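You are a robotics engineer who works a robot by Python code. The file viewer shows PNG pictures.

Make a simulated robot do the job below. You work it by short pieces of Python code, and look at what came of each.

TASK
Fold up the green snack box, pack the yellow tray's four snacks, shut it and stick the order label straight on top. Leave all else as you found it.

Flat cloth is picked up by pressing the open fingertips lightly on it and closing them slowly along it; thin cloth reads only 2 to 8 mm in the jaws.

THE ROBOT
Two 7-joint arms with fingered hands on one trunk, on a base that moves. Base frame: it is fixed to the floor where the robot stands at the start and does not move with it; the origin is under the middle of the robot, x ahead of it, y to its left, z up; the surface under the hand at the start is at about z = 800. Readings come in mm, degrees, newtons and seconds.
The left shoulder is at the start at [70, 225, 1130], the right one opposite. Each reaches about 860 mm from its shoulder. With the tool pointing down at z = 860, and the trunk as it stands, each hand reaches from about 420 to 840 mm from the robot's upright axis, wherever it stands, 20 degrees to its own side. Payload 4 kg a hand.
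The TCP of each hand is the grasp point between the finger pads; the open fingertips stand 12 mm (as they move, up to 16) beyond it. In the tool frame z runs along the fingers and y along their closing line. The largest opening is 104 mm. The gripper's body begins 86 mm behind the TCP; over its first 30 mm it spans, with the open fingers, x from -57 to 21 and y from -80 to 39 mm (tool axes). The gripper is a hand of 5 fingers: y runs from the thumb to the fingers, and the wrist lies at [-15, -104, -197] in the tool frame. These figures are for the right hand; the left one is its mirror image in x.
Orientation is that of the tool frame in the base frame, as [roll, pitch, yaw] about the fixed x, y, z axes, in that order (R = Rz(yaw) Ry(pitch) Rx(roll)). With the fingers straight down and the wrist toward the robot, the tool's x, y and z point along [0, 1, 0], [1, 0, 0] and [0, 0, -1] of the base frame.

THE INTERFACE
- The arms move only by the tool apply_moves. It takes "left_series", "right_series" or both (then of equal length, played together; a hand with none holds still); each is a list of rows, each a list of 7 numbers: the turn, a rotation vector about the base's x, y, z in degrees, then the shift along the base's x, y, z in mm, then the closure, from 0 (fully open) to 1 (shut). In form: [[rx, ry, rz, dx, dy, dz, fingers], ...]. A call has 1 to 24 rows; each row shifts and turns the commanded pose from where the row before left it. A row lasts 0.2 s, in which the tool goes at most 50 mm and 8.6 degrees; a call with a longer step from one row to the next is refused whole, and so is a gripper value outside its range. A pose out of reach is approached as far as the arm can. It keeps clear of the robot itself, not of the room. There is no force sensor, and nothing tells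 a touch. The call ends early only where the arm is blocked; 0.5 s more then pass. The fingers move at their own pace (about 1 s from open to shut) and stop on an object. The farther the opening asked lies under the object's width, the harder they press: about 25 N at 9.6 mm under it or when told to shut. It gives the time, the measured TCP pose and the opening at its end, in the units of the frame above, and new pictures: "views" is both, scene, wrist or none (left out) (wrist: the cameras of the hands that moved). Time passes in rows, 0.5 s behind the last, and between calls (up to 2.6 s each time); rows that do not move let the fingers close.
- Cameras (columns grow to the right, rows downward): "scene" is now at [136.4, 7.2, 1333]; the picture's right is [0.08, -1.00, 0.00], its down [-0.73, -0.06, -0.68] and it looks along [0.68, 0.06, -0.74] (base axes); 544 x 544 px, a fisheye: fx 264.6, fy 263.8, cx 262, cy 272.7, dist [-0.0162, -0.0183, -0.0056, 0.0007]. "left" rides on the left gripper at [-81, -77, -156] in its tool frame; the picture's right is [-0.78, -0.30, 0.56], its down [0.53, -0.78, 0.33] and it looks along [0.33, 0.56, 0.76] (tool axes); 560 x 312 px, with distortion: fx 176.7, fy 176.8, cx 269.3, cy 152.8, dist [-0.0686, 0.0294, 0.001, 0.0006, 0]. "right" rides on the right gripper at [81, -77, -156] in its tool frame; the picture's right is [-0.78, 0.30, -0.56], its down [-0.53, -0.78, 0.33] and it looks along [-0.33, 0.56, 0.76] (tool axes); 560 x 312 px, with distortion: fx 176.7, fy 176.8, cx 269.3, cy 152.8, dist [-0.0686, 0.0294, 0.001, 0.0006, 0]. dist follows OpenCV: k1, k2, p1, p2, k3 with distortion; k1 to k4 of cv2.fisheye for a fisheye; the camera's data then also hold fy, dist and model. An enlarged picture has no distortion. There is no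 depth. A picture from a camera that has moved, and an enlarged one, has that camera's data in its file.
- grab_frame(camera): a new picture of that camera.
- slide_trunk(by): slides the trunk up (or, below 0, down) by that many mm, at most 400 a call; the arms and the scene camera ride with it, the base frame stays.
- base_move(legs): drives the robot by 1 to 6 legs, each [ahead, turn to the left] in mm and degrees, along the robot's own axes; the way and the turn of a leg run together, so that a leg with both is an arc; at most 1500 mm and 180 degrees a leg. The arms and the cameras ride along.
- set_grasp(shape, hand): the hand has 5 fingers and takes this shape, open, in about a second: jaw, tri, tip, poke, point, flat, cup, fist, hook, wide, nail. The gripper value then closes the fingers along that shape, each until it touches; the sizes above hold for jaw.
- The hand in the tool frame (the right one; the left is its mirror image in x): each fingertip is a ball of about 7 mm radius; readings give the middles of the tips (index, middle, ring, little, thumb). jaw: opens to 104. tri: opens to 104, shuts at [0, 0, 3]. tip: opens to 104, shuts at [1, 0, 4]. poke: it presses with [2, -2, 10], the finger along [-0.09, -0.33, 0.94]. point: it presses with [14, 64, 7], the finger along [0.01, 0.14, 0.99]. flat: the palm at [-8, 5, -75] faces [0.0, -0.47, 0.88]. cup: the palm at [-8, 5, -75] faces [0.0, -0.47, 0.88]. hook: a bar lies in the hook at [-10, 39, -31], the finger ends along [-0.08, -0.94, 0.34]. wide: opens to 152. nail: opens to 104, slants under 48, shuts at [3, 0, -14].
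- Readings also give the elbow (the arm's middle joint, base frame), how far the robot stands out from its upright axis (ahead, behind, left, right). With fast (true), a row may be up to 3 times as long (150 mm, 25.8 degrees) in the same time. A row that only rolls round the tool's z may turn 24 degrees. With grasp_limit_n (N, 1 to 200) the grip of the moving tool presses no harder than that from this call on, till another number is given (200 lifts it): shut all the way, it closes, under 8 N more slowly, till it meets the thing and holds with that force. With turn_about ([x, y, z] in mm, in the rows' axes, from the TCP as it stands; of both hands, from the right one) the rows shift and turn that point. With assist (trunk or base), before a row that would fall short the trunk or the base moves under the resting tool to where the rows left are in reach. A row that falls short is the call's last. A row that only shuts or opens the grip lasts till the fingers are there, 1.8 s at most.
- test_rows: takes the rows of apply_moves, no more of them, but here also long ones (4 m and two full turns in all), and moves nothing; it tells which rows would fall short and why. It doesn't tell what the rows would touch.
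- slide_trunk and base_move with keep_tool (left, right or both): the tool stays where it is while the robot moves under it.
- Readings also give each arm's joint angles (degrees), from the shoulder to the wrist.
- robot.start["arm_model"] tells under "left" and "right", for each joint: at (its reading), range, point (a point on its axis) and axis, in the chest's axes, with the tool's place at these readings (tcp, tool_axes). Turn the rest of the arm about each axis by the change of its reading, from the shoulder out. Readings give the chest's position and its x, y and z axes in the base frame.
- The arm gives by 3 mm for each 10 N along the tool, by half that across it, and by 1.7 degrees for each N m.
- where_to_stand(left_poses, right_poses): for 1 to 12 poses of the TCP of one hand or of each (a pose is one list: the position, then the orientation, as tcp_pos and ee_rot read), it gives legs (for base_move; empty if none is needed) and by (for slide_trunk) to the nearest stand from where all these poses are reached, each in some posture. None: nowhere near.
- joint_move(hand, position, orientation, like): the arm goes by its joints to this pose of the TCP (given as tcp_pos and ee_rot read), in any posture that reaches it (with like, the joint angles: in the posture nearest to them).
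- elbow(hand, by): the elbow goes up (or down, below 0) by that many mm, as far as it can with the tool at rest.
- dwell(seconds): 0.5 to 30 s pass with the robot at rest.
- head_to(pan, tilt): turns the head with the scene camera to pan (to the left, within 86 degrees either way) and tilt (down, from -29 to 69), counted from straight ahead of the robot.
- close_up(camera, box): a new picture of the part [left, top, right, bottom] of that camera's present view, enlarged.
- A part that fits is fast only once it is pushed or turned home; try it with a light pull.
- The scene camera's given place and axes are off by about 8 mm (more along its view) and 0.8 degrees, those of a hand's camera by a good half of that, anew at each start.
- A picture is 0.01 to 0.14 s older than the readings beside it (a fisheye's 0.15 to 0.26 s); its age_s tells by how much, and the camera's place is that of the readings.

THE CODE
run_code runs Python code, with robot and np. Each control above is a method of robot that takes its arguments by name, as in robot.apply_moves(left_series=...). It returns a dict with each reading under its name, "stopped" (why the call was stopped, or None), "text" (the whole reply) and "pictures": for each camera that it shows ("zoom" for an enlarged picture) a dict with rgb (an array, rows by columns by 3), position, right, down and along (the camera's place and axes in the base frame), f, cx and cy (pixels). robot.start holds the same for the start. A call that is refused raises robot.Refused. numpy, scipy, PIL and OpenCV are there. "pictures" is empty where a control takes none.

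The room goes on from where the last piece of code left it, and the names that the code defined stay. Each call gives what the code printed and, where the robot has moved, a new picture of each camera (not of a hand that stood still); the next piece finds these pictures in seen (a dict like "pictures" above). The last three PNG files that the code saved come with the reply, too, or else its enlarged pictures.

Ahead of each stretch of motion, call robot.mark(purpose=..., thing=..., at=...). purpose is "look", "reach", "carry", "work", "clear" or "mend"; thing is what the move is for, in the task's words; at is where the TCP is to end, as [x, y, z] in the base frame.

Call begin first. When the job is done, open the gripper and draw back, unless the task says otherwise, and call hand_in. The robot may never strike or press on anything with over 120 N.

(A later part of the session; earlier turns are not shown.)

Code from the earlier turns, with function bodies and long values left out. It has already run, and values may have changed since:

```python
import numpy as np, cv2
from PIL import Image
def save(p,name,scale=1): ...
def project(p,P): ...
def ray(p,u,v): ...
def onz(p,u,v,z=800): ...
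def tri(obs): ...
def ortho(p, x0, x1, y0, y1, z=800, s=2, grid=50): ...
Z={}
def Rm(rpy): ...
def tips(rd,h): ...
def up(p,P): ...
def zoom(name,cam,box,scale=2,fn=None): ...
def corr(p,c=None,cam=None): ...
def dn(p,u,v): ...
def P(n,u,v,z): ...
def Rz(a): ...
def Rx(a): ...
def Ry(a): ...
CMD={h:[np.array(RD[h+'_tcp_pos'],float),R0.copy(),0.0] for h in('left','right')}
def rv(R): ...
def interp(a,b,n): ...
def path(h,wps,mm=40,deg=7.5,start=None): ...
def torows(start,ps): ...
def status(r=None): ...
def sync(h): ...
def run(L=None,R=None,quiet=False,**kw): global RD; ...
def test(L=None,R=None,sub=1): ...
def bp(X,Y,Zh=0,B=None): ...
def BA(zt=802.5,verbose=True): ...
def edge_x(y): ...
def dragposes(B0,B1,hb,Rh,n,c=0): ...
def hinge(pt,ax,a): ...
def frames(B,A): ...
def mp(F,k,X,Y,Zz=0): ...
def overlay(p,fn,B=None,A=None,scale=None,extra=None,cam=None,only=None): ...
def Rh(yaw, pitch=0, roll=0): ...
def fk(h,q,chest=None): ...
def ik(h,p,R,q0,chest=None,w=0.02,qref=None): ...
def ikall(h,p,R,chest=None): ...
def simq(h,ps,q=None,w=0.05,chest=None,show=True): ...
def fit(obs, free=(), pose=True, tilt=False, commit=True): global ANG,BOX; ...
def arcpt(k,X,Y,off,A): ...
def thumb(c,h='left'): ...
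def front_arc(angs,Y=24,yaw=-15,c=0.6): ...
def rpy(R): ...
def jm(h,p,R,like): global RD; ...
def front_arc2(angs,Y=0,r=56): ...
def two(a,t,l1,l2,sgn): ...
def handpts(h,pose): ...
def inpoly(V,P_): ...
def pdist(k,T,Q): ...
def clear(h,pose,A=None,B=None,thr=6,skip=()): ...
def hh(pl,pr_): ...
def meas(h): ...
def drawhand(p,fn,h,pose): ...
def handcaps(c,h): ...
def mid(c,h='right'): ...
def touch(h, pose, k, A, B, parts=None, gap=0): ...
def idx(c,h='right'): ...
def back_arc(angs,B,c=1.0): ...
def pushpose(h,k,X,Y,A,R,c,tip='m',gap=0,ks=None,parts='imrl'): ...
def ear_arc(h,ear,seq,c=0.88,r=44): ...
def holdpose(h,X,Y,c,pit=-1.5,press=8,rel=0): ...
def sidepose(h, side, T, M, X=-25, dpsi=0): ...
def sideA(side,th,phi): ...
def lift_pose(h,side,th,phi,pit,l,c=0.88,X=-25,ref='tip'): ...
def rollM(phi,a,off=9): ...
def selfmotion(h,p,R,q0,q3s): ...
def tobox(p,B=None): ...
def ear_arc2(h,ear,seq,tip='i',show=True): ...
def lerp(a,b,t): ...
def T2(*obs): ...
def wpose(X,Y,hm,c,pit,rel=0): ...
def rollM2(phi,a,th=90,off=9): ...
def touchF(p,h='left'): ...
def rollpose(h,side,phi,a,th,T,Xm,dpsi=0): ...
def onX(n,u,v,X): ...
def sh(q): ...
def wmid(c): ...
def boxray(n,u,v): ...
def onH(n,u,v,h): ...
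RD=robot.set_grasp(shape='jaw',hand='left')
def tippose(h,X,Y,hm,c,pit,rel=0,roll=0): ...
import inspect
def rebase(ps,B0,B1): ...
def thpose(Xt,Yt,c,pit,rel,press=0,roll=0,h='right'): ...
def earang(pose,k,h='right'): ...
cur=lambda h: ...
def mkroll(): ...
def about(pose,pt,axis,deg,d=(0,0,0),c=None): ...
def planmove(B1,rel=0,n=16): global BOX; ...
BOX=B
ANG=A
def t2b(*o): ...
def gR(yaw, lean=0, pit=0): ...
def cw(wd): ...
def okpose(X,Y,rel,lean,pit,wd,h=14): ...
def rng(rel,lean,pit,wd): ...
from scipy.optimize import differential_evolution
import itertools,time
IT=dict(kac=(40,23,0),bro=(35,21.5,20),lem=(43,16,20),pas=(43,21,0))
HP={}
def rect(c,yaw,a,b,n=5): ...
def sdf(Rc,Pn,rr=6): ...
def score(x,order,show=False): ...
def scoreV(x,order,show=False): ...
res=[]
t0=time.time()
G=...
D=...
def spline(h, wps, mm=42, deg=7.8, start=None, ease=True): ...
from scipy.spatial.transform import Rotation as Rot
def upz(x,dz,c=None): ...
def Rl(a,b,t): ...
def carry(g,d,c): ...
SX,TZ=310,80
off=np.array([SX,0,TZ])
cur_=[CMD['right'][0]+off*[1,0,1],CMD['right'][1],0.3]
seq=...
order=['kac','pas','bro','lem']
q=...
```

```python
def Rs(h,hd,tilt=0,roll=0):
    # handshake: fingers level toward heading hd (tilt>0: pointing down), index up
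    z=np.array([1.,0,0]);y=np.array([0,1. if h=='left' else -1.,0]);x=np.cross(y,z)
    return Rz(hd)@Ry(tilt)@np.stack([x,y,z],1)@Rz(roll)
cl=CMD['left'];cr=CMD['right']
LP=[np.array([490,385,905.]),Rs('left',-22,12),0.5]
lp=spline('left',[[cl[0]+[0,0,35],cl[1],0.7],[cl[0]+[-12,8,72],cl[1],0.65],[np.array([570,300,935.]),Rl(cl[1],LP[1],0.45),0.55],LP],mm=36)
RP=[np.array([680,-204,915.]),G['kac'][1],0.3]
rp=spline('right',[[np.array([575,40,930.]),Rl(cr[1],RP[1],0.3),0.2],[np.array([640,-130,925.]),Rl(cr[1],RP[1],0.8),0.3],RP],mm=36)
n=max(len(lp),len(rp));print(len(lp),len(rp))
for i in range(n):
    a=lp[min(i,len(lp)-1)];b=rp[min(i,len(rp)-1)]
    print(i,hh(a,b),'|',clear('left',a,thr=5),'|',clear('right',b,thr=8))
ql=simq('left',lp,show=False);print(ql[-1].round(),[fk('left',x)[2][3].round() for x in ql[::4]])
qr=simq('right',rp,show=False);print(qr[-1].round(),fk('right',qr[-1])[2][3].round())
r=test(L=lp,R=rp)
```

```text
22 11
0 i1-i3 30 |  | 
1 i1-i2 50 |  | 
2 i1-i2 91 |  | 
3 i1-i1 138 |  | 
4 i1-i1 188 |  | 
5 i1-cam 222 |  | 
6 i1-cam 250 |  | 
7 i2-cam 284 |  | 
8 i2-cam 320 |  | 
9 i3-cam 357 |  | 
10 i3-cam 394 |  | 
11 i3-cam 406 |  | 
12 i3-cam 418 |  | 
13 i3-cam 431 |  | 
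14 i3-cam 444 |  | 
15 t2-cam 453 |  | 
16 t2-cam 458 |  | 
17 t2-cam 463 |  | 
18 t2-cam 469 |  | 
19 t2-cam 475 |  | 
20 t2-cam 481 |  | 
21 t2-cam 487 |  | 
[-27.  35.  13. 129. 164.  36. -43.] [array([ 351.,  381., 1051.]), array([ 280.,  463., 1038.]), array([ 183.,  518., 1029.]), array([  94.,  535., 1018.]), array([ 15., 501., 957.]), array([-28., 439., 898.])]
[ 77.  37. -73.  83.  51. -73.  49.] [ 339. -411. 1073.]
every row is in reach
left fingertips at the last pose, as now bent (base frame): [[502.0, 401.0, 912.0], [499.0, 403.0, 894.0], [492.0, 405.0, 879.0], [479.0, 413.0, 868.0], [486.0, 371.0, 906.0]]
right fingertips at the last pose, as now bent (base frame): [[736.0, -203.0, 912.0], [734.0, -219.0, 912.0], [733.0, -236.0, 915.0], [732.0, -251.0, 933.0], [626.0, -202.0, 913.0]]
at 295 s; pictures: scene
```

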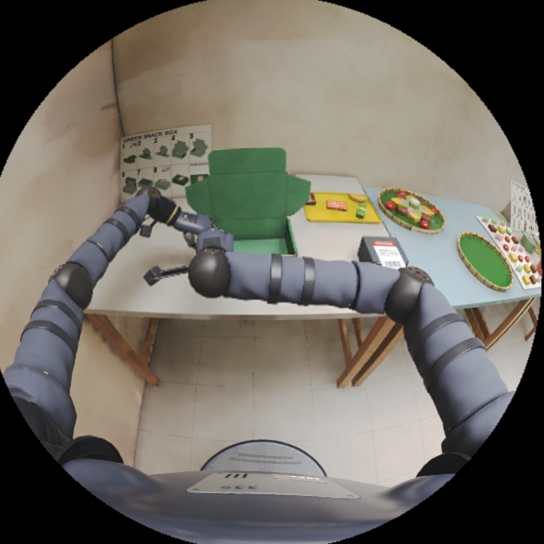

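```python
def flappose(h,al,be,mis,r=100,d=52,c=1.0,tilt=0,B=None):
    # pinch on a dust flap: lid al degrees above shut, flap folded be; hand lags the flap by mis
    s=1 if h=='left' else -1;a=dict(ANG);a['lid']=180-a['B']-al;k='dL' if s>0 else 'dR';a[k]=be
    B=B or BOX;F=frames(B,a);p=mp(F,k,156+r,s*(107+d),-0.8)
    R=Rs(h,B[1]-s*(90-(be-mis)),tilt)
    return [p-R@[0,0,3],R,c]
for sx in [40,100,160]:
  print('stand',sx)
  for h in ['left','right']:
    ps=[flappose(h,95,b,m) for b,m in [(0,-20),(20,-10),(40,0),(60,10),(80,20),(100,30)]]+[flappose(h,a,100,30) for a in (75,55)]
    ps=[[x[0]-[sx,0,0],x[1],x[2]] for x in ps]
    q0=[30,30,-30,70,100,-60,-60]
    qs=simq(h,ps,q0,show=False)
    print(h,[tuple(int(v) for v in q) for q in qs[::2]],[tuple(int(v) for v in fk(h,q)[2][3]) for q in qs[::3]],max(round(np.linalg.norm(fk(h,q)[0]-x[0])) for q,x in zip(qs,ps)))
print(hh(flappose('left',95,100,30),flappose('right',95,100,30)))
```

```text
stand 40
left [(30, 27, -5, 79, 84, -30, 37), (20, 1, 11, 100, 29, -35, 62), (17, -22, 12, 106, -18, -27, 81), (9, -22, 0, 106, -62, -30, 122)] [(235, 376, 886), (194, 146, 833), (142, 95, 834)] 0
right [(49, 16, -32, 58, 107, -25, 19), (29, -5, -4, 84, 30, -29, 60), (21, -22, -5, 91, -29, -25, 97), (15, -22, -16, 92, -65, -33, 133)] [(325, -309, 937), (218, -109, 858), (170, -95, 842)] 0
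stand 100
left [(20, 17, 11, 93, 70, -44, 40), (12, -5, 17, 113, 31, -42, 55), (7, -22, 8, 118, -17, -30, 80), (0, -22, -4, 118, -60, -31, 120)] [(197, 325, 841), (150, 117, 827), (86, 94, 826)] 0
right [(34, 9, -11, 78, 74, -37, 35), (19, -11, 0, 99, 28, -36, 55), (11, -22, -10, 104, -29, -28, 95), (5, -21, -22, 104, -66, -35, 130)] [(272, -274, 872), (166, -96, 841), (116, -96, 828)] 0
stand 160
left [(11, 12, 19, 106, 68, -51, 42), (4, -9, 21, 124, 35, -46, 52), (-3, -22, 4, 129, -15, -31, 80), (-12, -22, -8, 128, -62, -30, 120)] [(155, 300, 819), (101, 101, 824), (24, 92, 830)] 0
right [(23, 1, 0, 94, 62, -48, 39), (10, -17, 1, 112, 28, -42, 49), (0, -22, -15, 115, -30, -30, 94), (-5, -20, -27, 114, -69, -36, 129)] [(222, -233, 836), (112, -94, 829), (58, -98, 824)] 0
wrist-wrist 65
at 295 s; pictures: none, as the robot has not moved
```

```python
for sx in [60,120]:
 for tl in [35,50]:
  print('stand',sx,'tilt',tl)
  for h in ['left','right']:
    ps=[flappose(h,95,b,m,tilt=tl) for b,m in [(0,-20),(20,-10),(40,0),(60,10),(80,20),(100,30)]]+[flappose(h,a,100,30,tilt=t_) for a,t_ in ((75,tl-8),(45,tl-15))]
    ps=[[x[0]-[sx,0,80],x[1],x[2]] for x in ps]
    q0=[50,40,-60,70,100,-60,-60]
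    qs=simq(h,ps,q0,show=False)
    print(h,[tuple(int(v) for v in q) for q in qs[::2]+qs[-1:]],[tuple(int(v) for v in fk(h,q)[2][3]) for q in qs[::3]],max(round(np.linalg.norm(fk(h,q)[0]-x[0])) for q,x in zip(qs,ps)))
LP=[np.array([500,390,930.]),Rs('left',-55,45),0.55]
lp=spline('left',[[cl[0]+[0,0,35],cl[1],0.7],[cl[0]+[-12,8,72],cl[1],0.65],[np.array([575,300,935.]),Rl(cl[1],LP[1],0.5),0.6],LP],mm=36)
ql=simq('left',lp,show=False);print(len(lp),ql[-1].round(),[fk('left',x)[2][3].round() for x in ql[::3]],fk('left',ql[-1])[2][3].round())
```

```text
stand 60 tilt 35
left [(31, 27, -7, 86, 46, -53, 51), (22, 15, -3, 104, 9, -62, 76), (21, 1, -9, 107, -24, -72, 93), (12, -3, -15, 108, -44, -68, 112), (2, -1, -18, 107, -54, -57, 129)] [(239, 376, 889), (206, 270, 831), (162, 200, 813)] 0
right [(49, 15, -31, 67, 52, -44, 48), (36, 8, -25, 88, 11, -56, 80), (32, -3, -28, 92, -21, -69, 101), (23, -6, -34, 94, -40, -68, 120), (14, -1, -37, 94, -50, -59, 135)] [(325, -305, 935), (266, -232, 864), (217, -178, 837)] 0
stand 60 tilt 50
left [(39, 32, -18, 86, 38, -63, 57), (33, 26, -18, 101, 11, -77, 82), (35, 15, -25, 103, -11, -94, 100), (28, 12, -31, 106, -25, -95, 115), (17, 15, -34, 109, -33, -86, 127)] [(264, 394, 923), (256, 337, 881), (239, 284, 852)] 0
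right [(56, 15, -38, 66, 42, -55, 53), (48, 12, -38, 84, 14, -69, 84), (47, 3, -42, 86, -7, -86, 104), (39, 1, -47, 91, -20, -90, 120), (30, 6, -51, 95, -28, -82, 131)] [(346, -300, 963), (320, -262, 917), (293, -219, 885)] 0
stand 120 tilt 35
left [(20, 22, 4, 100, 42, -62, 48), (13, 8, 4, 117, 8, -68, 67), (11, -7, -4, 120, -28, -72, 83), (1, -11, -12, 120, -49, -63, 104), (-10, -8, -14, 117, -59, -49, 123)] [(197, 351, 852), (158, 228, 811), (96, 154, 807)] 0
right [(36, 13, -19, 85, 41, -55, 50), (25, 3, -18, 102, 6, -63, 73), (20, -9, -24, 105, -28, -71, 92), (11, -11, -32, 105, -48, -67, 112), (1, -5, -35, 104, -57, -56, 129)] [(279, -295, 883), (211, -199, 832), (149, -149, 817)] 0
stand 120 tilt 50
left [(27, 28, -6, 101, 34, -72, 55), (22, 21, -8, 115, 7, -84, 76), (25, 10, -19, 116, -18, -98, 92), (17, 7, -26, 119, -34, -97, 108), (5, 11, -30, 120, -41, -85, 122)] [(223, 381, 882), (213, 310, 844), (185, 259, 822)] 0
right [(44, 15, -29, 85, 33, -65, 55), (37, 10, -30, 99, 7, -78, 80), (36, 0, -37, 100, -16, -93, 97), (29, -1, -44, 103, -30, -94, 113), (19, 4, -49, 106, -37, -85, 125)] [(308, -304, 914), (279, -246, 874), (243, -203, 848)] 0
18 [ 57.  98. -74. 121.  50. -22. 101.] [array([ 351.,  381., 1051.]), array([ 307.,  443., 1054.]), array([ 243.,  496., 1052.]), array([ 177.,  532., 1072.]), array([ 119.,  551., 1106.]), array([  73.,  555., 1137.])] [  49.  554. 1150.]
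at 295 s; pictures: none, as the robot has not moved
```

```python
LP=[np.array([600,375,925.]),Rs('left',-60,48),0.55]
lp=spline('left',[[cl[0]+[0,0,35],cl[1],0.7],[cl[0]+[-10,12,70],cl[1],0.65],[np.array([615,300,925.]),Rl(cl[1],LP[1],0.55),0.6],LP],mm=34)
ql=simq('left',lp,show=False);print(len(lp),ql[-1].round(),fk('left',ql[-1])[2][3].round(),set(clear('left',a,thr=5) for a in lp))
robot.mark(purpose='reach',thing='kacang bawang snack in the yellow tray',at=[995.,-204.,818.])
run(L=lp,R=rp)
p=zoom('s18','scene',[190,170,350,330],scale=2);overlay(p,'s18.png')
print(RD['stands out'])
```

```text
18 [ 59.  79. -67. 102.  67. -32.  76.] [ 145.  545. 1095.] {''}
left tcp [600.6 373.5 927.1] err [ 0.6 -1.5  2.1] rot err [-0.2 -0.   0.1] w 46.3 elbow [146.1, 542.5, 1095.6] q [58.6, 78.6, -65.9, 101.8, 66.8, -32.4, 76.4]
right tcp [ 681.8 -205.5  913.3] err [ 1.8 -1.5 -1.7] rot err [ 0.1 -0.   0.2] w 75.0 elbow [339.6, -410.7, 1076.2] q [76.8, 37.5, -72.8, 82.8, 51.3, -72.1, 48.8]
[753.0, 270.0, 611.0, 487.0]
at 299 s; pictures: scene, right, left, s18.png
```

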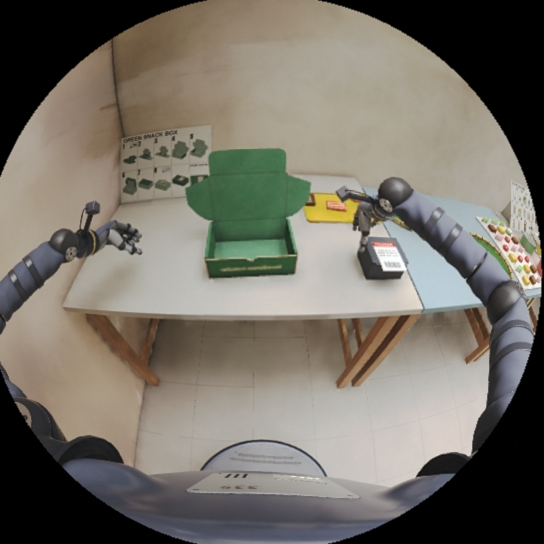

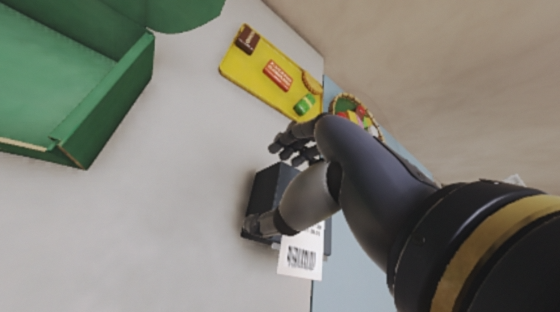

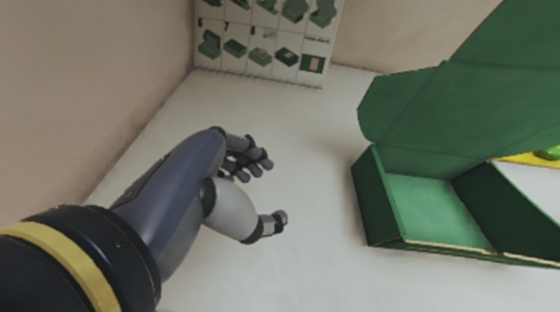

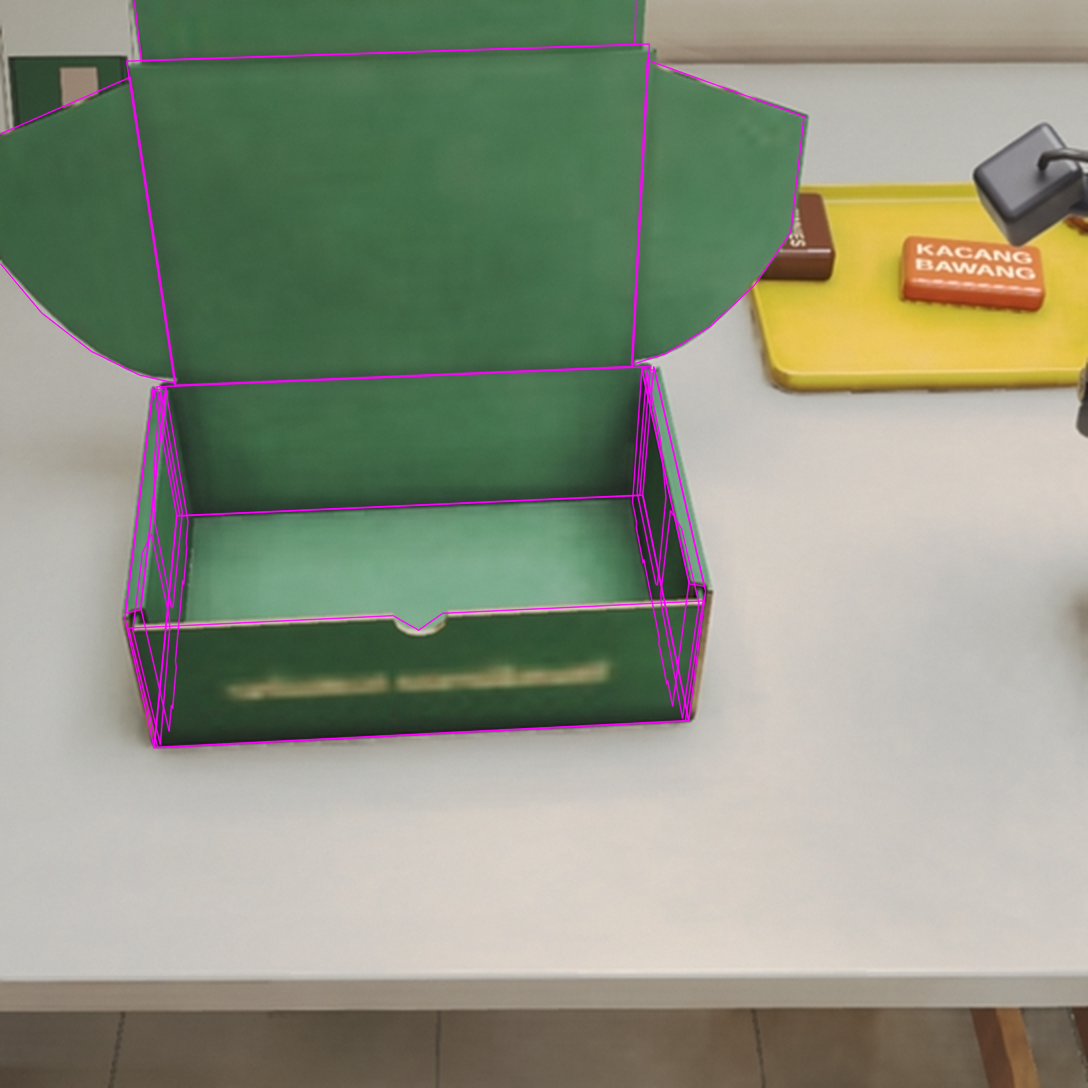

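```python
p=zoom('rt1','right',[215,20,335,130],scale=2,fn='rt1.png')
p=zoom('rl1','right',[230,190,340,295],scale=2,fn='rl1.png')
p=zoom('lc1','left',[270,35,335,90],scale=2,fn='lc1.png')
p=zoom('sl1','scene',[345,220,420,295],scale=2)
```

```text
at 299 s; pictures: rt1.png, rl1.png, lc1.png
```

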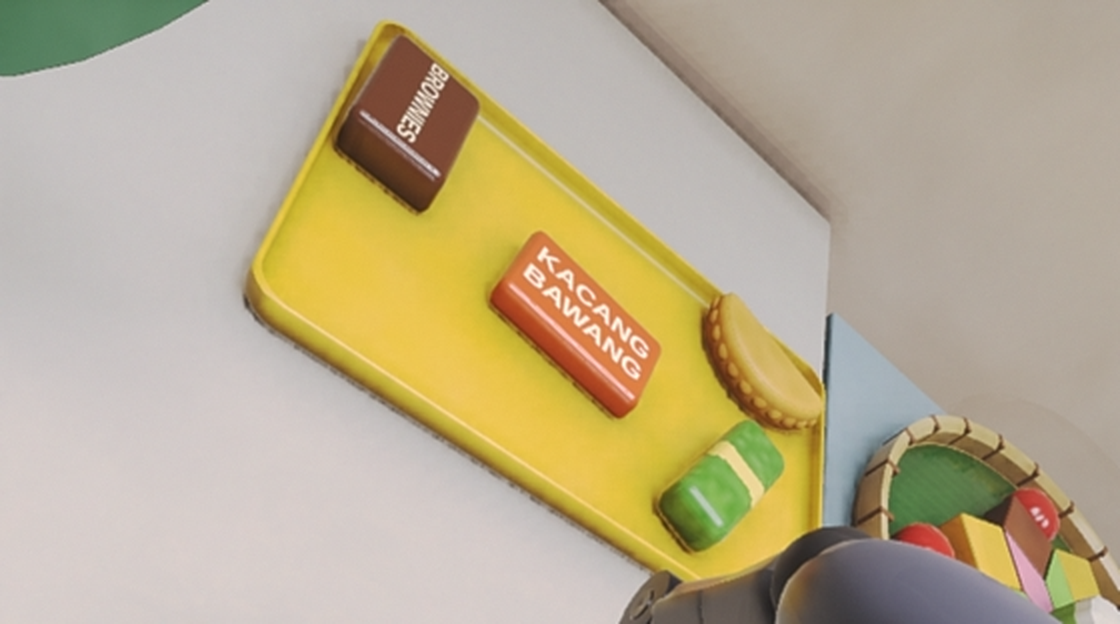

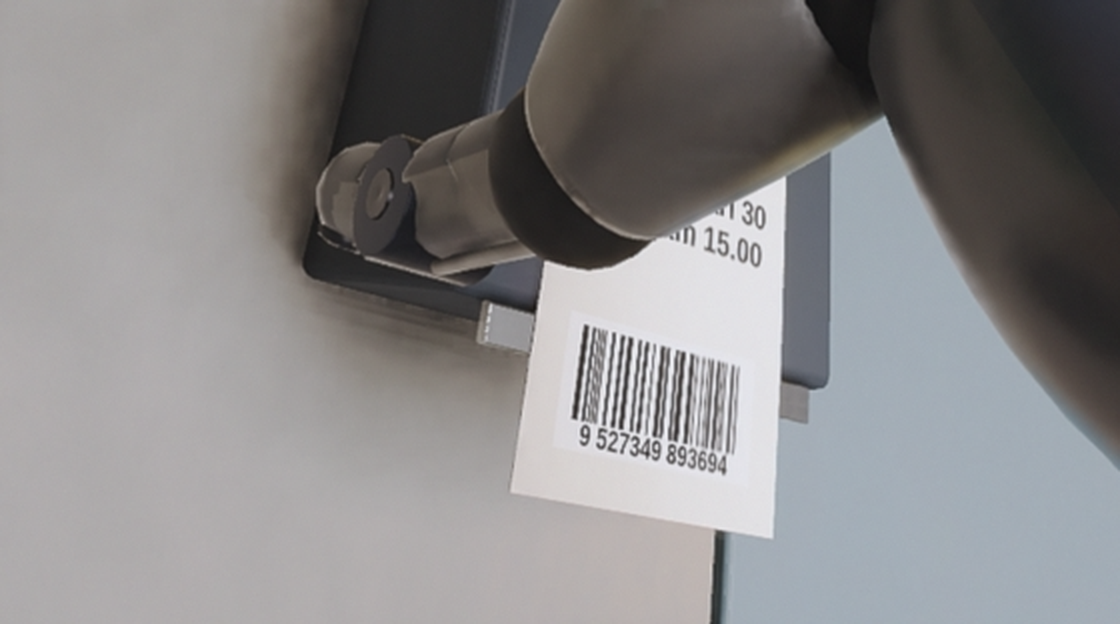

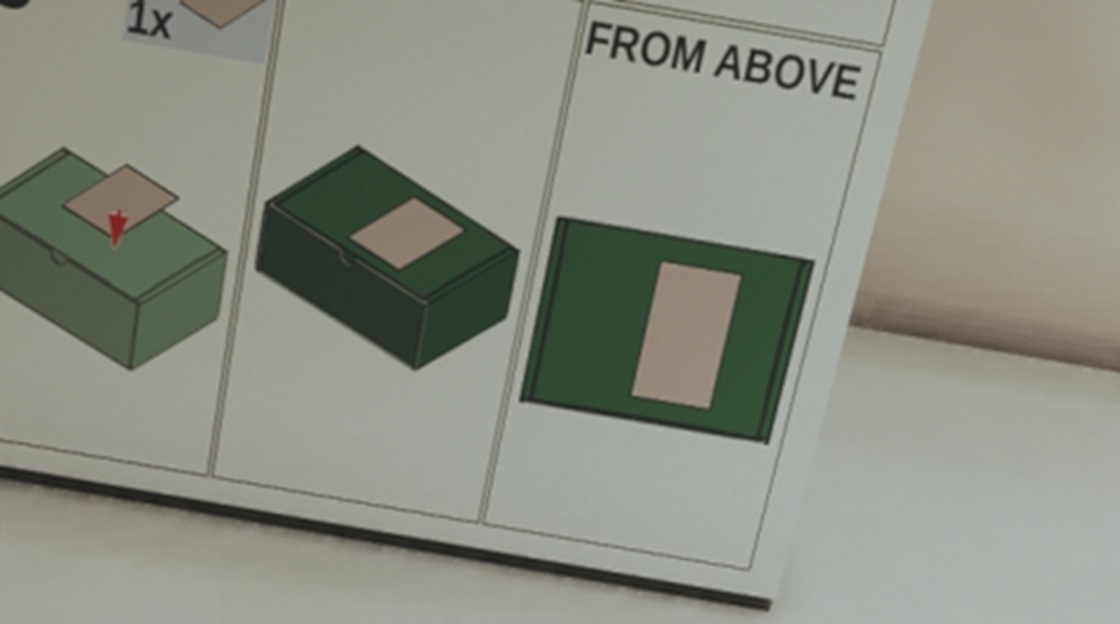

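```python
Hm=cv2.getPerspectiveTransform(np.float32([(558,217),(814,261),(769,443),(521,400)]),np.float32([(79.5,119),(79.5,-119),(-79.5,-119),(-79.5,119)]))
print(cv2.perspectiveTransform(np.float32([[(661,261),(742,275),(709,409),(632,396)]]),Hm).round(1))
for nm,a,b in [('kac K',(323,504),(548,248)),('kac G end',(501,556),(637,381)),('kac FR bot',(510,610),(622,419)),('kac FL bot',(298,593),(490,305)),('bro FR bot',(187,562),(421,212)),('bro S',(136,508),(405,141)),('bro back R',(174,429),(479,103)),('lem band L',(643,549),(723,441)),('lem band R',(727,583),(759,499)),('pas L',(556,402),(729,293))]:
    r=T2(('t1',)+a,('rt1',)+b);print(nm,r[0].round(1),r[1])
im=ortho(corr(Z['rt1']),880,1120,-380,-60,z=826,s=3);Image.fromarray(im).save('o1.png')
save(Z['sl1'],'sl1.png',2)
```

```text
[[[ 58.   17.9]
  [ 58.  -57.7]
  [-59.2 -56.4]
  [-59.5  17.1]]]
kac K [1067.3 -186.   787.8] [0.3, 0.3]
kac G end [ 938.1 -225.5  847.2] [1.8, 1.8]
kac FR bot [ 984.  -247.8  796.4] [1.9, 1.9]
kac FL bot [1018.6 -174.2  776.1] [1.3, 1.3]
bro FR bot [1010.6 -126.8  794.5] [0.2, 0.2]
bro S [1024.6 -106.1  807.7] [0.7, 0.7]
bro back R [1077.4 -123.2  813.2] [0.1, 0.1]
lem band L [ 946.4 -274.3  846.7] [0.0, 0.0]
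lem band R [ 950.2 -308.6  833.1] [0.9, 0.9]
pas L [1133.5 -286.9  800.2] [0.8, 0.8]
at 299 s; pictures: o1.png, sl1.png
```

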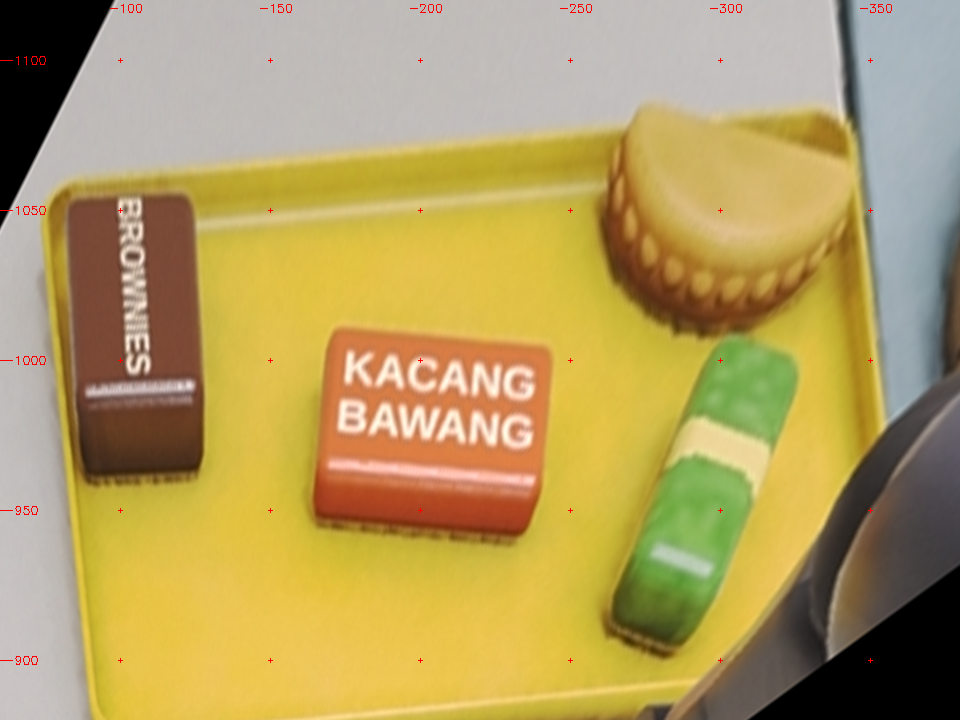

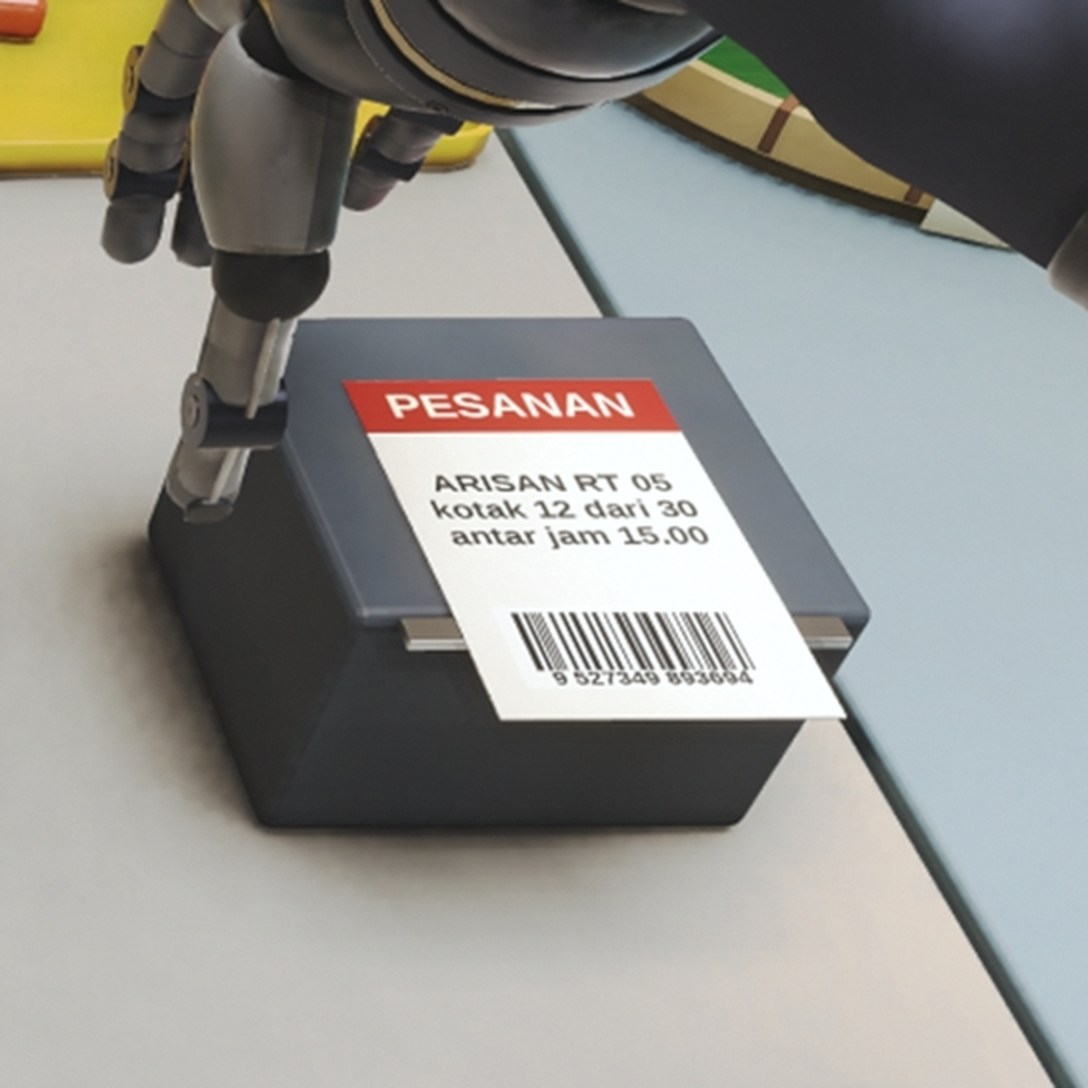

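```python
for nm,a,b in [('BL',(499,719),(511,492)),('BR',(846,718),(773,539)),('barL',(409,647),(485,343)),('barR',(849,645),(808,422))]:
    r=T2(('sl1',)+a,('rl1',)+b);print(nm,r[0].round(1),r[1])
print('TL',P('sl1',342,381,875).round(1),'TR',P('sl1',653,379,875).round(1))
RD0=dict(RD);CM0={h:[CMD[h][0].copy(),CMD[h][1].copy(),CMD[h][2]] for h in CMD}
robot.mark(purpose='reach',thing='kacang bawang snack in the yellow tray',at=[995.,-204.,818.])
RD=robot.slide_trunk(by=80);print(RD['stopped'])
RD=robot.base_move(legs=[[310,0]]);print(RD['text'])
```

```text
BL [ 602.4 -270.3  875.1] [1.4, 1.4]
BR [ 608.2 -345.3  875.4] [1.0, 1.0]
barL [ 625.4 -257.2  873.7] [1.8, 1.8]
barR [ 633.3 -355.1  874.3] [1.5, 1.5]
TL [ 715.8 -260.1  875. ] TR [ 722.3 -336.3  875. ]
None
t: 302.6
left_tcp_pos: [906.6, 375.6, 1007.6]
left_ee_rot: [-180.0, 42.2, 120.1]
left_grip_width: 46.3
left_shape: jaw
left_fingertips: [[-6.7, 30.7, 4.1], [11.0, 29.5, 3.5], [28.3, 31.4, 0.8], [43.4, 33.8, -12.2], [-0.1, -30.8, 2.9]]
left_joint angles: [61.1, 78.8, -68.5, 101.7, 67.4, -32.1, 76.3]
left_elbow: [453.0, 549.5, 1178.7]
right_tcp_pos: [988.2, -205.3, 995.8]
right_ee_rot: [180.0, -0.1, 86.8]
right_grip_width: 75.0
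right_shape: jaw
right_fingertips: [[5.3, 43.2, 4.0], [-11.3, 43.9, 4.2], [-28.1, 43.9, 1.3], [-43.1, 45.8, -14.1], [-0.4, -45.0, 3.0]]
right_joint angles: [77.6, 37.6, -73.8, 82.7, 51.9, -71.7, 49.1]
right_elbow: [644.5, -408.0, 1157.7]
trunk travel left (down, up): [-705.0, 235.0]
robot x, y, heading: [307.1, 0.5, -0.0]
stands out: [752.0, 270.0, 611.0, 487.0]
chest position: [306.4, 0.4, 1209.9]
chest axes: [[1.0, 0.0016, 0.0012], [-0.0016, 1.0, 0.0], [-0.0012, 0.0, 1.0]]
head pan, tilt: [4.7, 47.3]
at 303 s; pictures: scene, right, left
```

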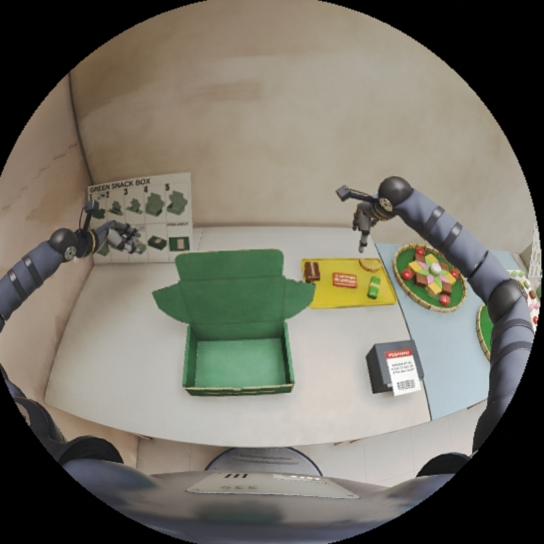

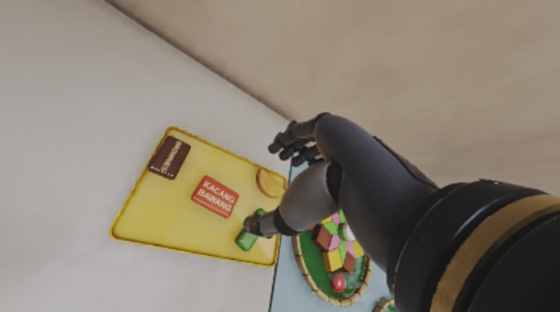

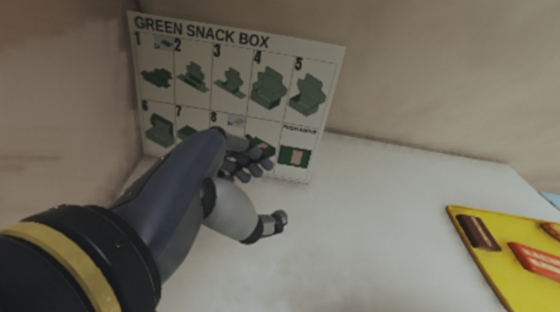

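```python
for h in CMD:
    d=np.array(RD[h+'_tcp_pos'])-np.array(RD0[h+'_tcp_pos']);print(h,d)
    CMD[h][0]=CM0[h][0]+np.array([307.5,1.0,80.5])
status()
p=zoom('t2','scene',[298,235,400,320],scale=2,fn='t2.png')
p=zoom('rt2','right',[105,120,300,270],scale=2,fn='rt2.png')
p=zoom('s19','scene',[150,240,320,410],scale=2);overlay(p,'s19.png')
```

```text
left [306.    2.1  80.5]
right [306.4   0.2  82.5]
left tcp [ 906.6  375.6 1007.6] err [-0.9 -0.4  2.1] rot err [-0.2 -0.1  0.1] w 46.3 elbow [453.0, 549.5, 1178.7] q [61.1, 78.8, -68.5, 101.7, 67.4, -32.1, 76.3]
right tcp [ 988.2 -205.3  995.8] err [ 0.7 -2.3  0.3] rot err [ 0.1 -0.   0.3] w 75.0 elbow [644.5, -408.0, 1157.7] q [77.6, 37.6, -73.8, 82.7, 51.9, -71.7, 49.1]
at 303 s; pictures: t2.png, rt2.png, s19.png
```

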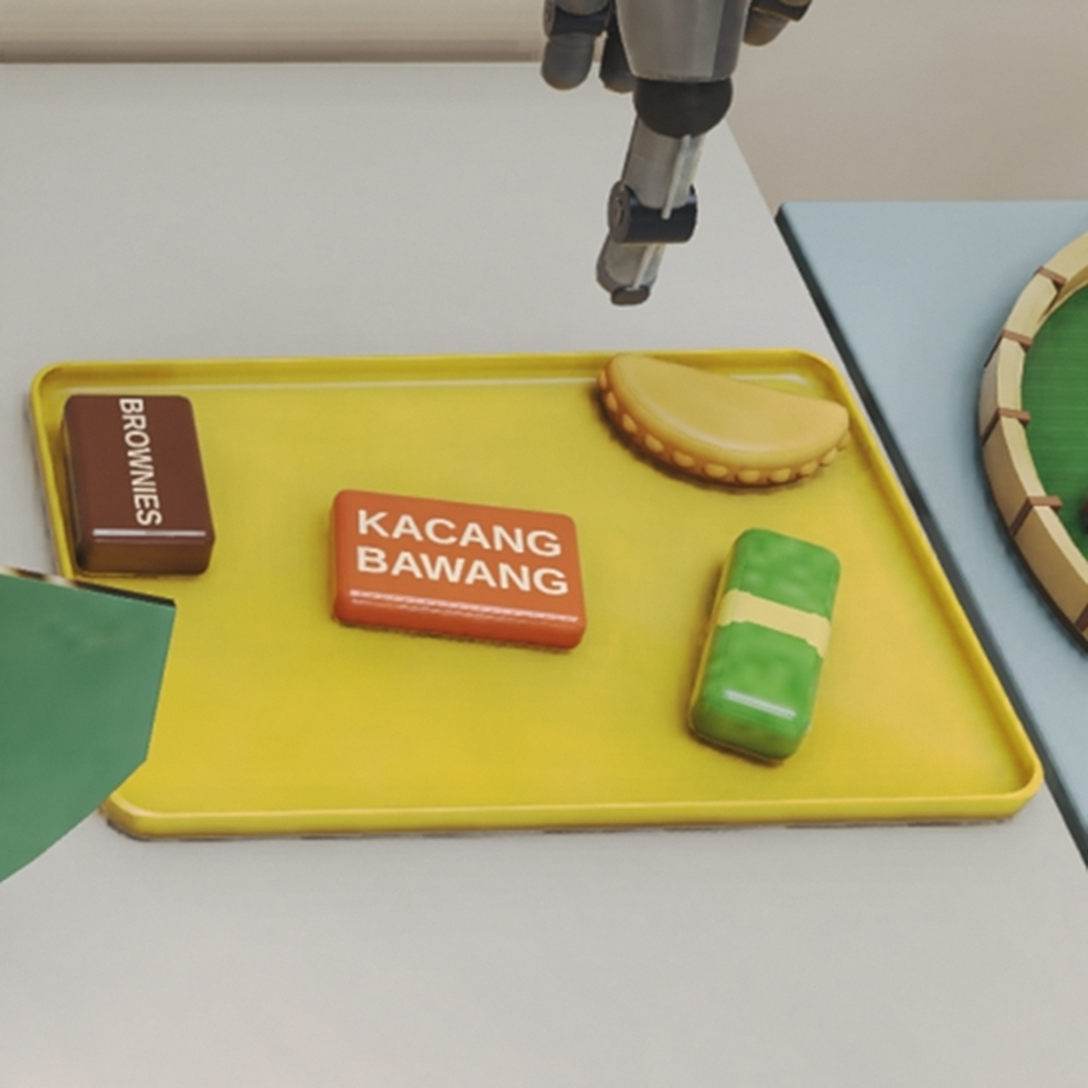

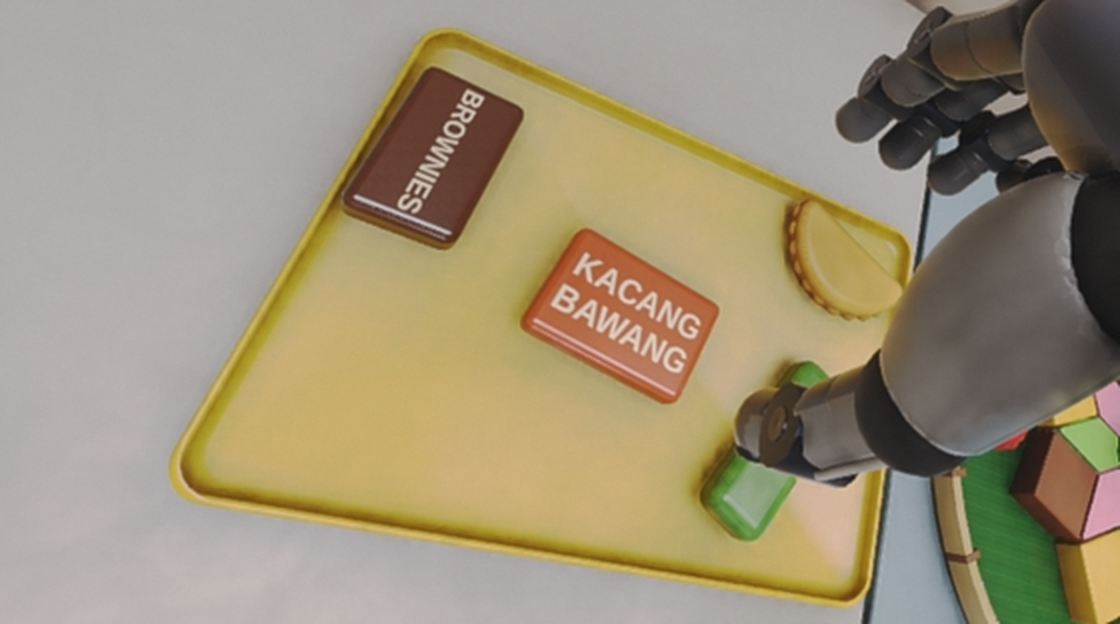

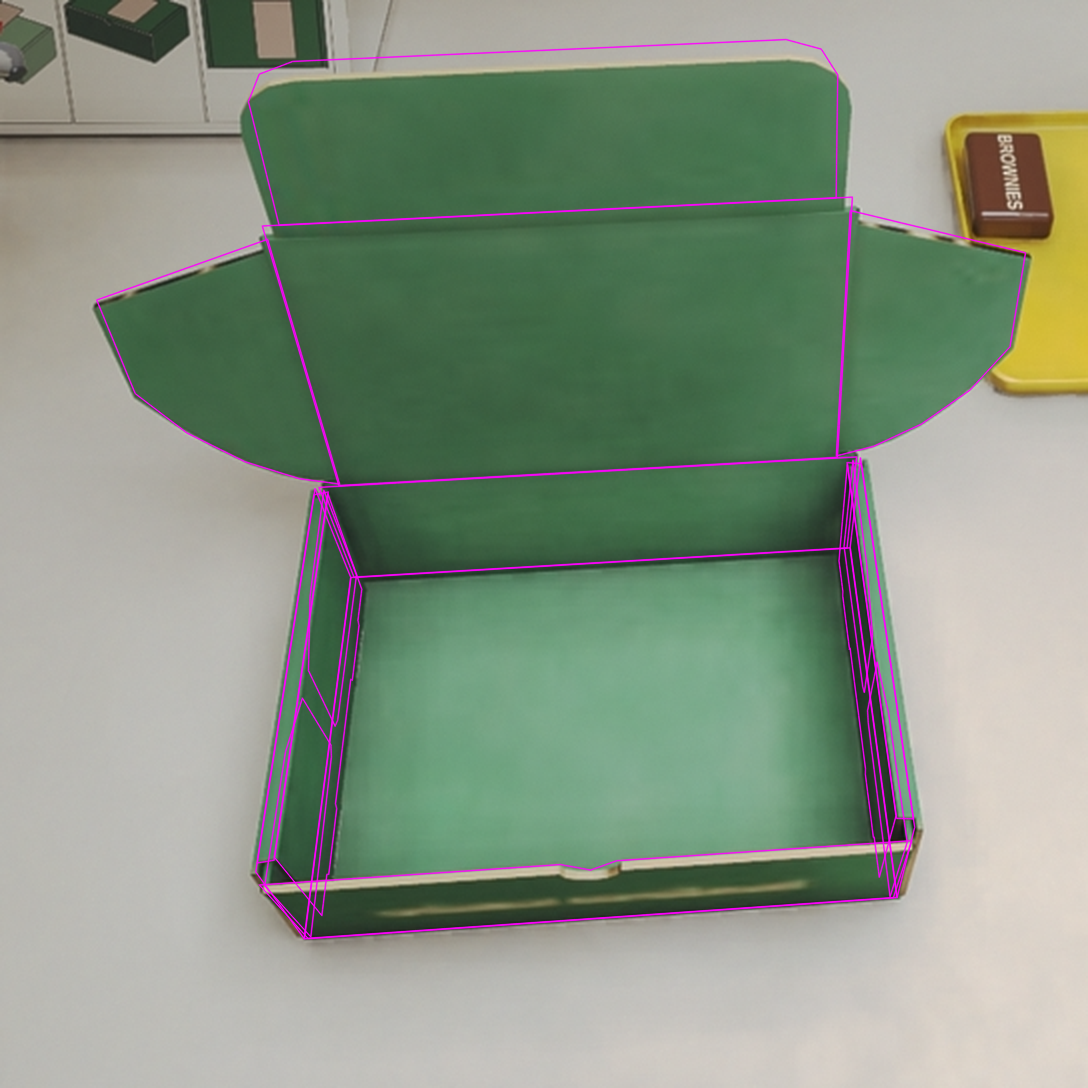

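```python
for nm,o in [('kac K',[('t2',363,509),('rt2',587,252),('rt1',548,248)]),('kac G',[('t2',567,596),('rt2',680,374),('rt1',637,381)]),('bro B',[('t2',143,399),('rt2',485,96)]),('bro S',[('t2',150,526),('rt2',408,214),('rt1',405,141)]),('lem band L',[('t2',738,591),('rt1',723,441),('t1',647,548)]),('lem band R',[('t2',826,650),('rt1',757,498),('t1',724,584)]),('pas L',[('t2',622,354),('rt2',810,199),('rt1',729,293)]),('tray BL',[('t2',42,367),('rt2',432,31)]),('tray FR',[('t2',1035,790),('rt2',862,598)]),('kac FLb',[('t2',336,620),('rt1',490,305)]),('bro FRb',[('t2',205,573),('rt2',443,250),('rt1',421,212)])]:
    r=T2(*o);print(nm,r[0].round(1),r[1])
im=ortho(corr(Z['rt2']),900,1130,-380,-60,z=824,s=3);im2=ortho(corr(Z['t2']),900,1130,-380,-60,z=824,s=3)
Image.fromarray(im).save('o1.png');Image.fromarray(im2).save('o2.png')
```

```text
kac K [1015.8 -176.8  818. ] [1.1, 1.5, 2.5]
kac G [ 982.9 -239.1  817.3] [1.5, 0.7, 2.1]
bro B [1057.8 -103.9  822.7] [0.0, 0.0]
bro S [ 997.7 -105.1  823. ] [2.0, 0.5, 2.4]
lem band L [ 980.8 -288.7  825.7] [0.5, 1.0, 1.0]
lem band R [ 954.6 -309.4  829.9] [0.4, 1.1, 0.9]
pas L [1098.3 -275.7  817.6] [1.0, 1.8, 1.1]
tray BL [1076.   -70.3  817.9] [0.5, 0.5]
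tray FR [ 921.2 -371.5  809.1] [0.7, 0.7]
kac FLb [ 983.5 -169.   798.5] [2.0, 2.0]
bro FRb [ 994.2 -124.4  805.4] [0.9, 1.4, 2.2]
at 303 s; pictures: o1.png, o2.png
```

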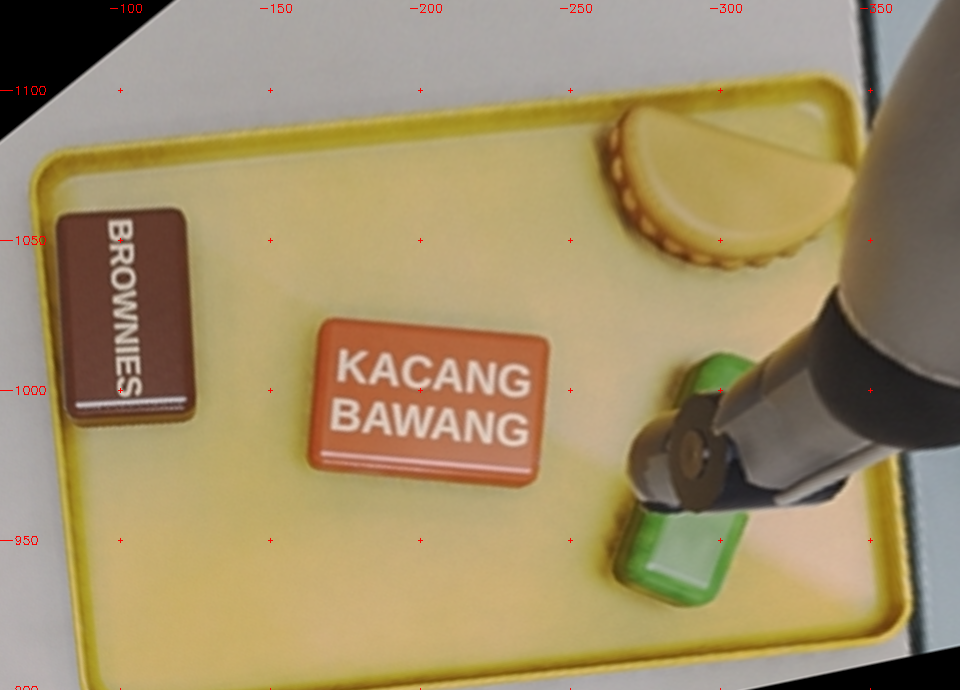

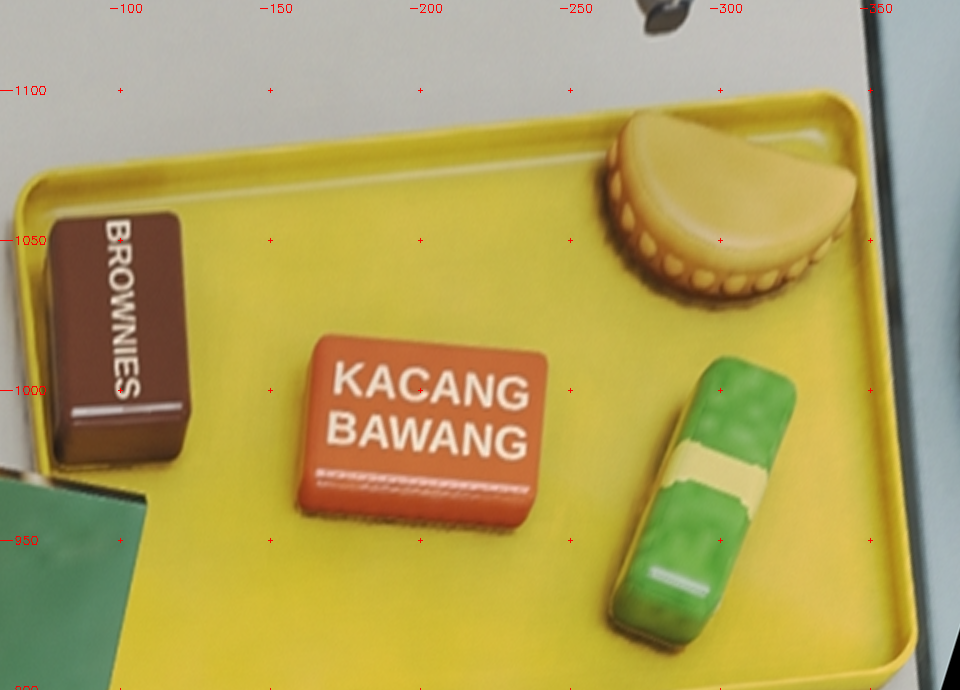

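```python
G=dict(kac=[np.array([997.5,-203,817.]),gR(-4.8,0,-2)],pas=[np.array([1057,-303,818.]),gR(-17)],bro=[np.array([1017,-109,818.5]),gR(93,20)],lem=[np.array([968,-297,818.]),gR(71,20)])
D=dict(kac=[bp(-28,59,15),gR(BOX[1]+5,0,-3)],pas=[bp(-28,-54,16),gR(BOX[1]+12)],bro=[bp(28,-53,16.5),gR(BOX[1]+90,20)],lem=[bp(28,4,16),gR(BOX[1]+90,20)])
WD=dict(kac=51,pas=43,bro=44,lem=29)
for k in D: print(k,clear('right',D[k]+[cw(WD[k]+8)],thr=6,skip=('base',)))
robot.mark(purpose='reach',thing='kacang bawang snack',at=[float(v) for v in G['kac'][0]])
g=G['kac']+[0.3]
rp=path('right',[tuple(upz(g,45))+(40,),tuple(upz(g,12))+(18,),tuple(g)+(12,)])
run(R=rp)
run(R=[[g[0],g[1],0.8]],grasp_limit_n=9)
print(tips(RD,'right').round())
p=zoom('rk','right',[190,90,350,250],scale=2,fn='rk.png')
```

```text
kac F:t1(in)-1,t2(in)1 | TABLE:m3 5
pas F:t1(in)2,t2(in)3,t0(in)5
bro TR:t0(in)5 | IR:t0(out)4,t1(out)5
lem TABLE:i3 6
left tcp [ 907.4  376.7 1007.4] err [-0.1  0.7  1.9] rot err [-0.2 -0.1  0.1] w 46.3 elbow [450.0, 547.3, 1179.1] q [60.9, 78.7, -68.7, 101.6, 67.1, -31.8, 76.4]
right tcp [1000.4 -204.4  817.3] err [ 2.9 -1.4  0.3] rot err [-0.  -0.2  0.2] w 74.9 elbow [640.2, -371.5, 1082.6] q [63.0, 29.9, -77.5, 65.9, 42.1, -54.2, 51.2]
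left tcp [ 907.6  376.7 1007.2] err [0.1 0.7 1.7] rot err [-0.2  0.  -0. ] w 46.3 elbow [450.0, 547.3, 1179.1] q [60.9, 78.7, -68.6, 101.6, 67.1, -31.8, 76.4]
right tcp [1000.5 -203.9  817.1] err [ 3.  -0.9  0.1] rot err [ 0.1 -0.3  0.2] w 46.4 elbow [645.9, -372.1, 1079.3] q [63.0, 30.0, -77.5, 66.1, 42.0, -54.1, 51.4]
[[1030. -201.  812.]
 [1030. -217.  812.]
 [1026. -234.  816.]
 [1023. -248.  828.]
 [ 966. -201.  815.]]
at 306 s; pictures: scene, right, rk.png
```

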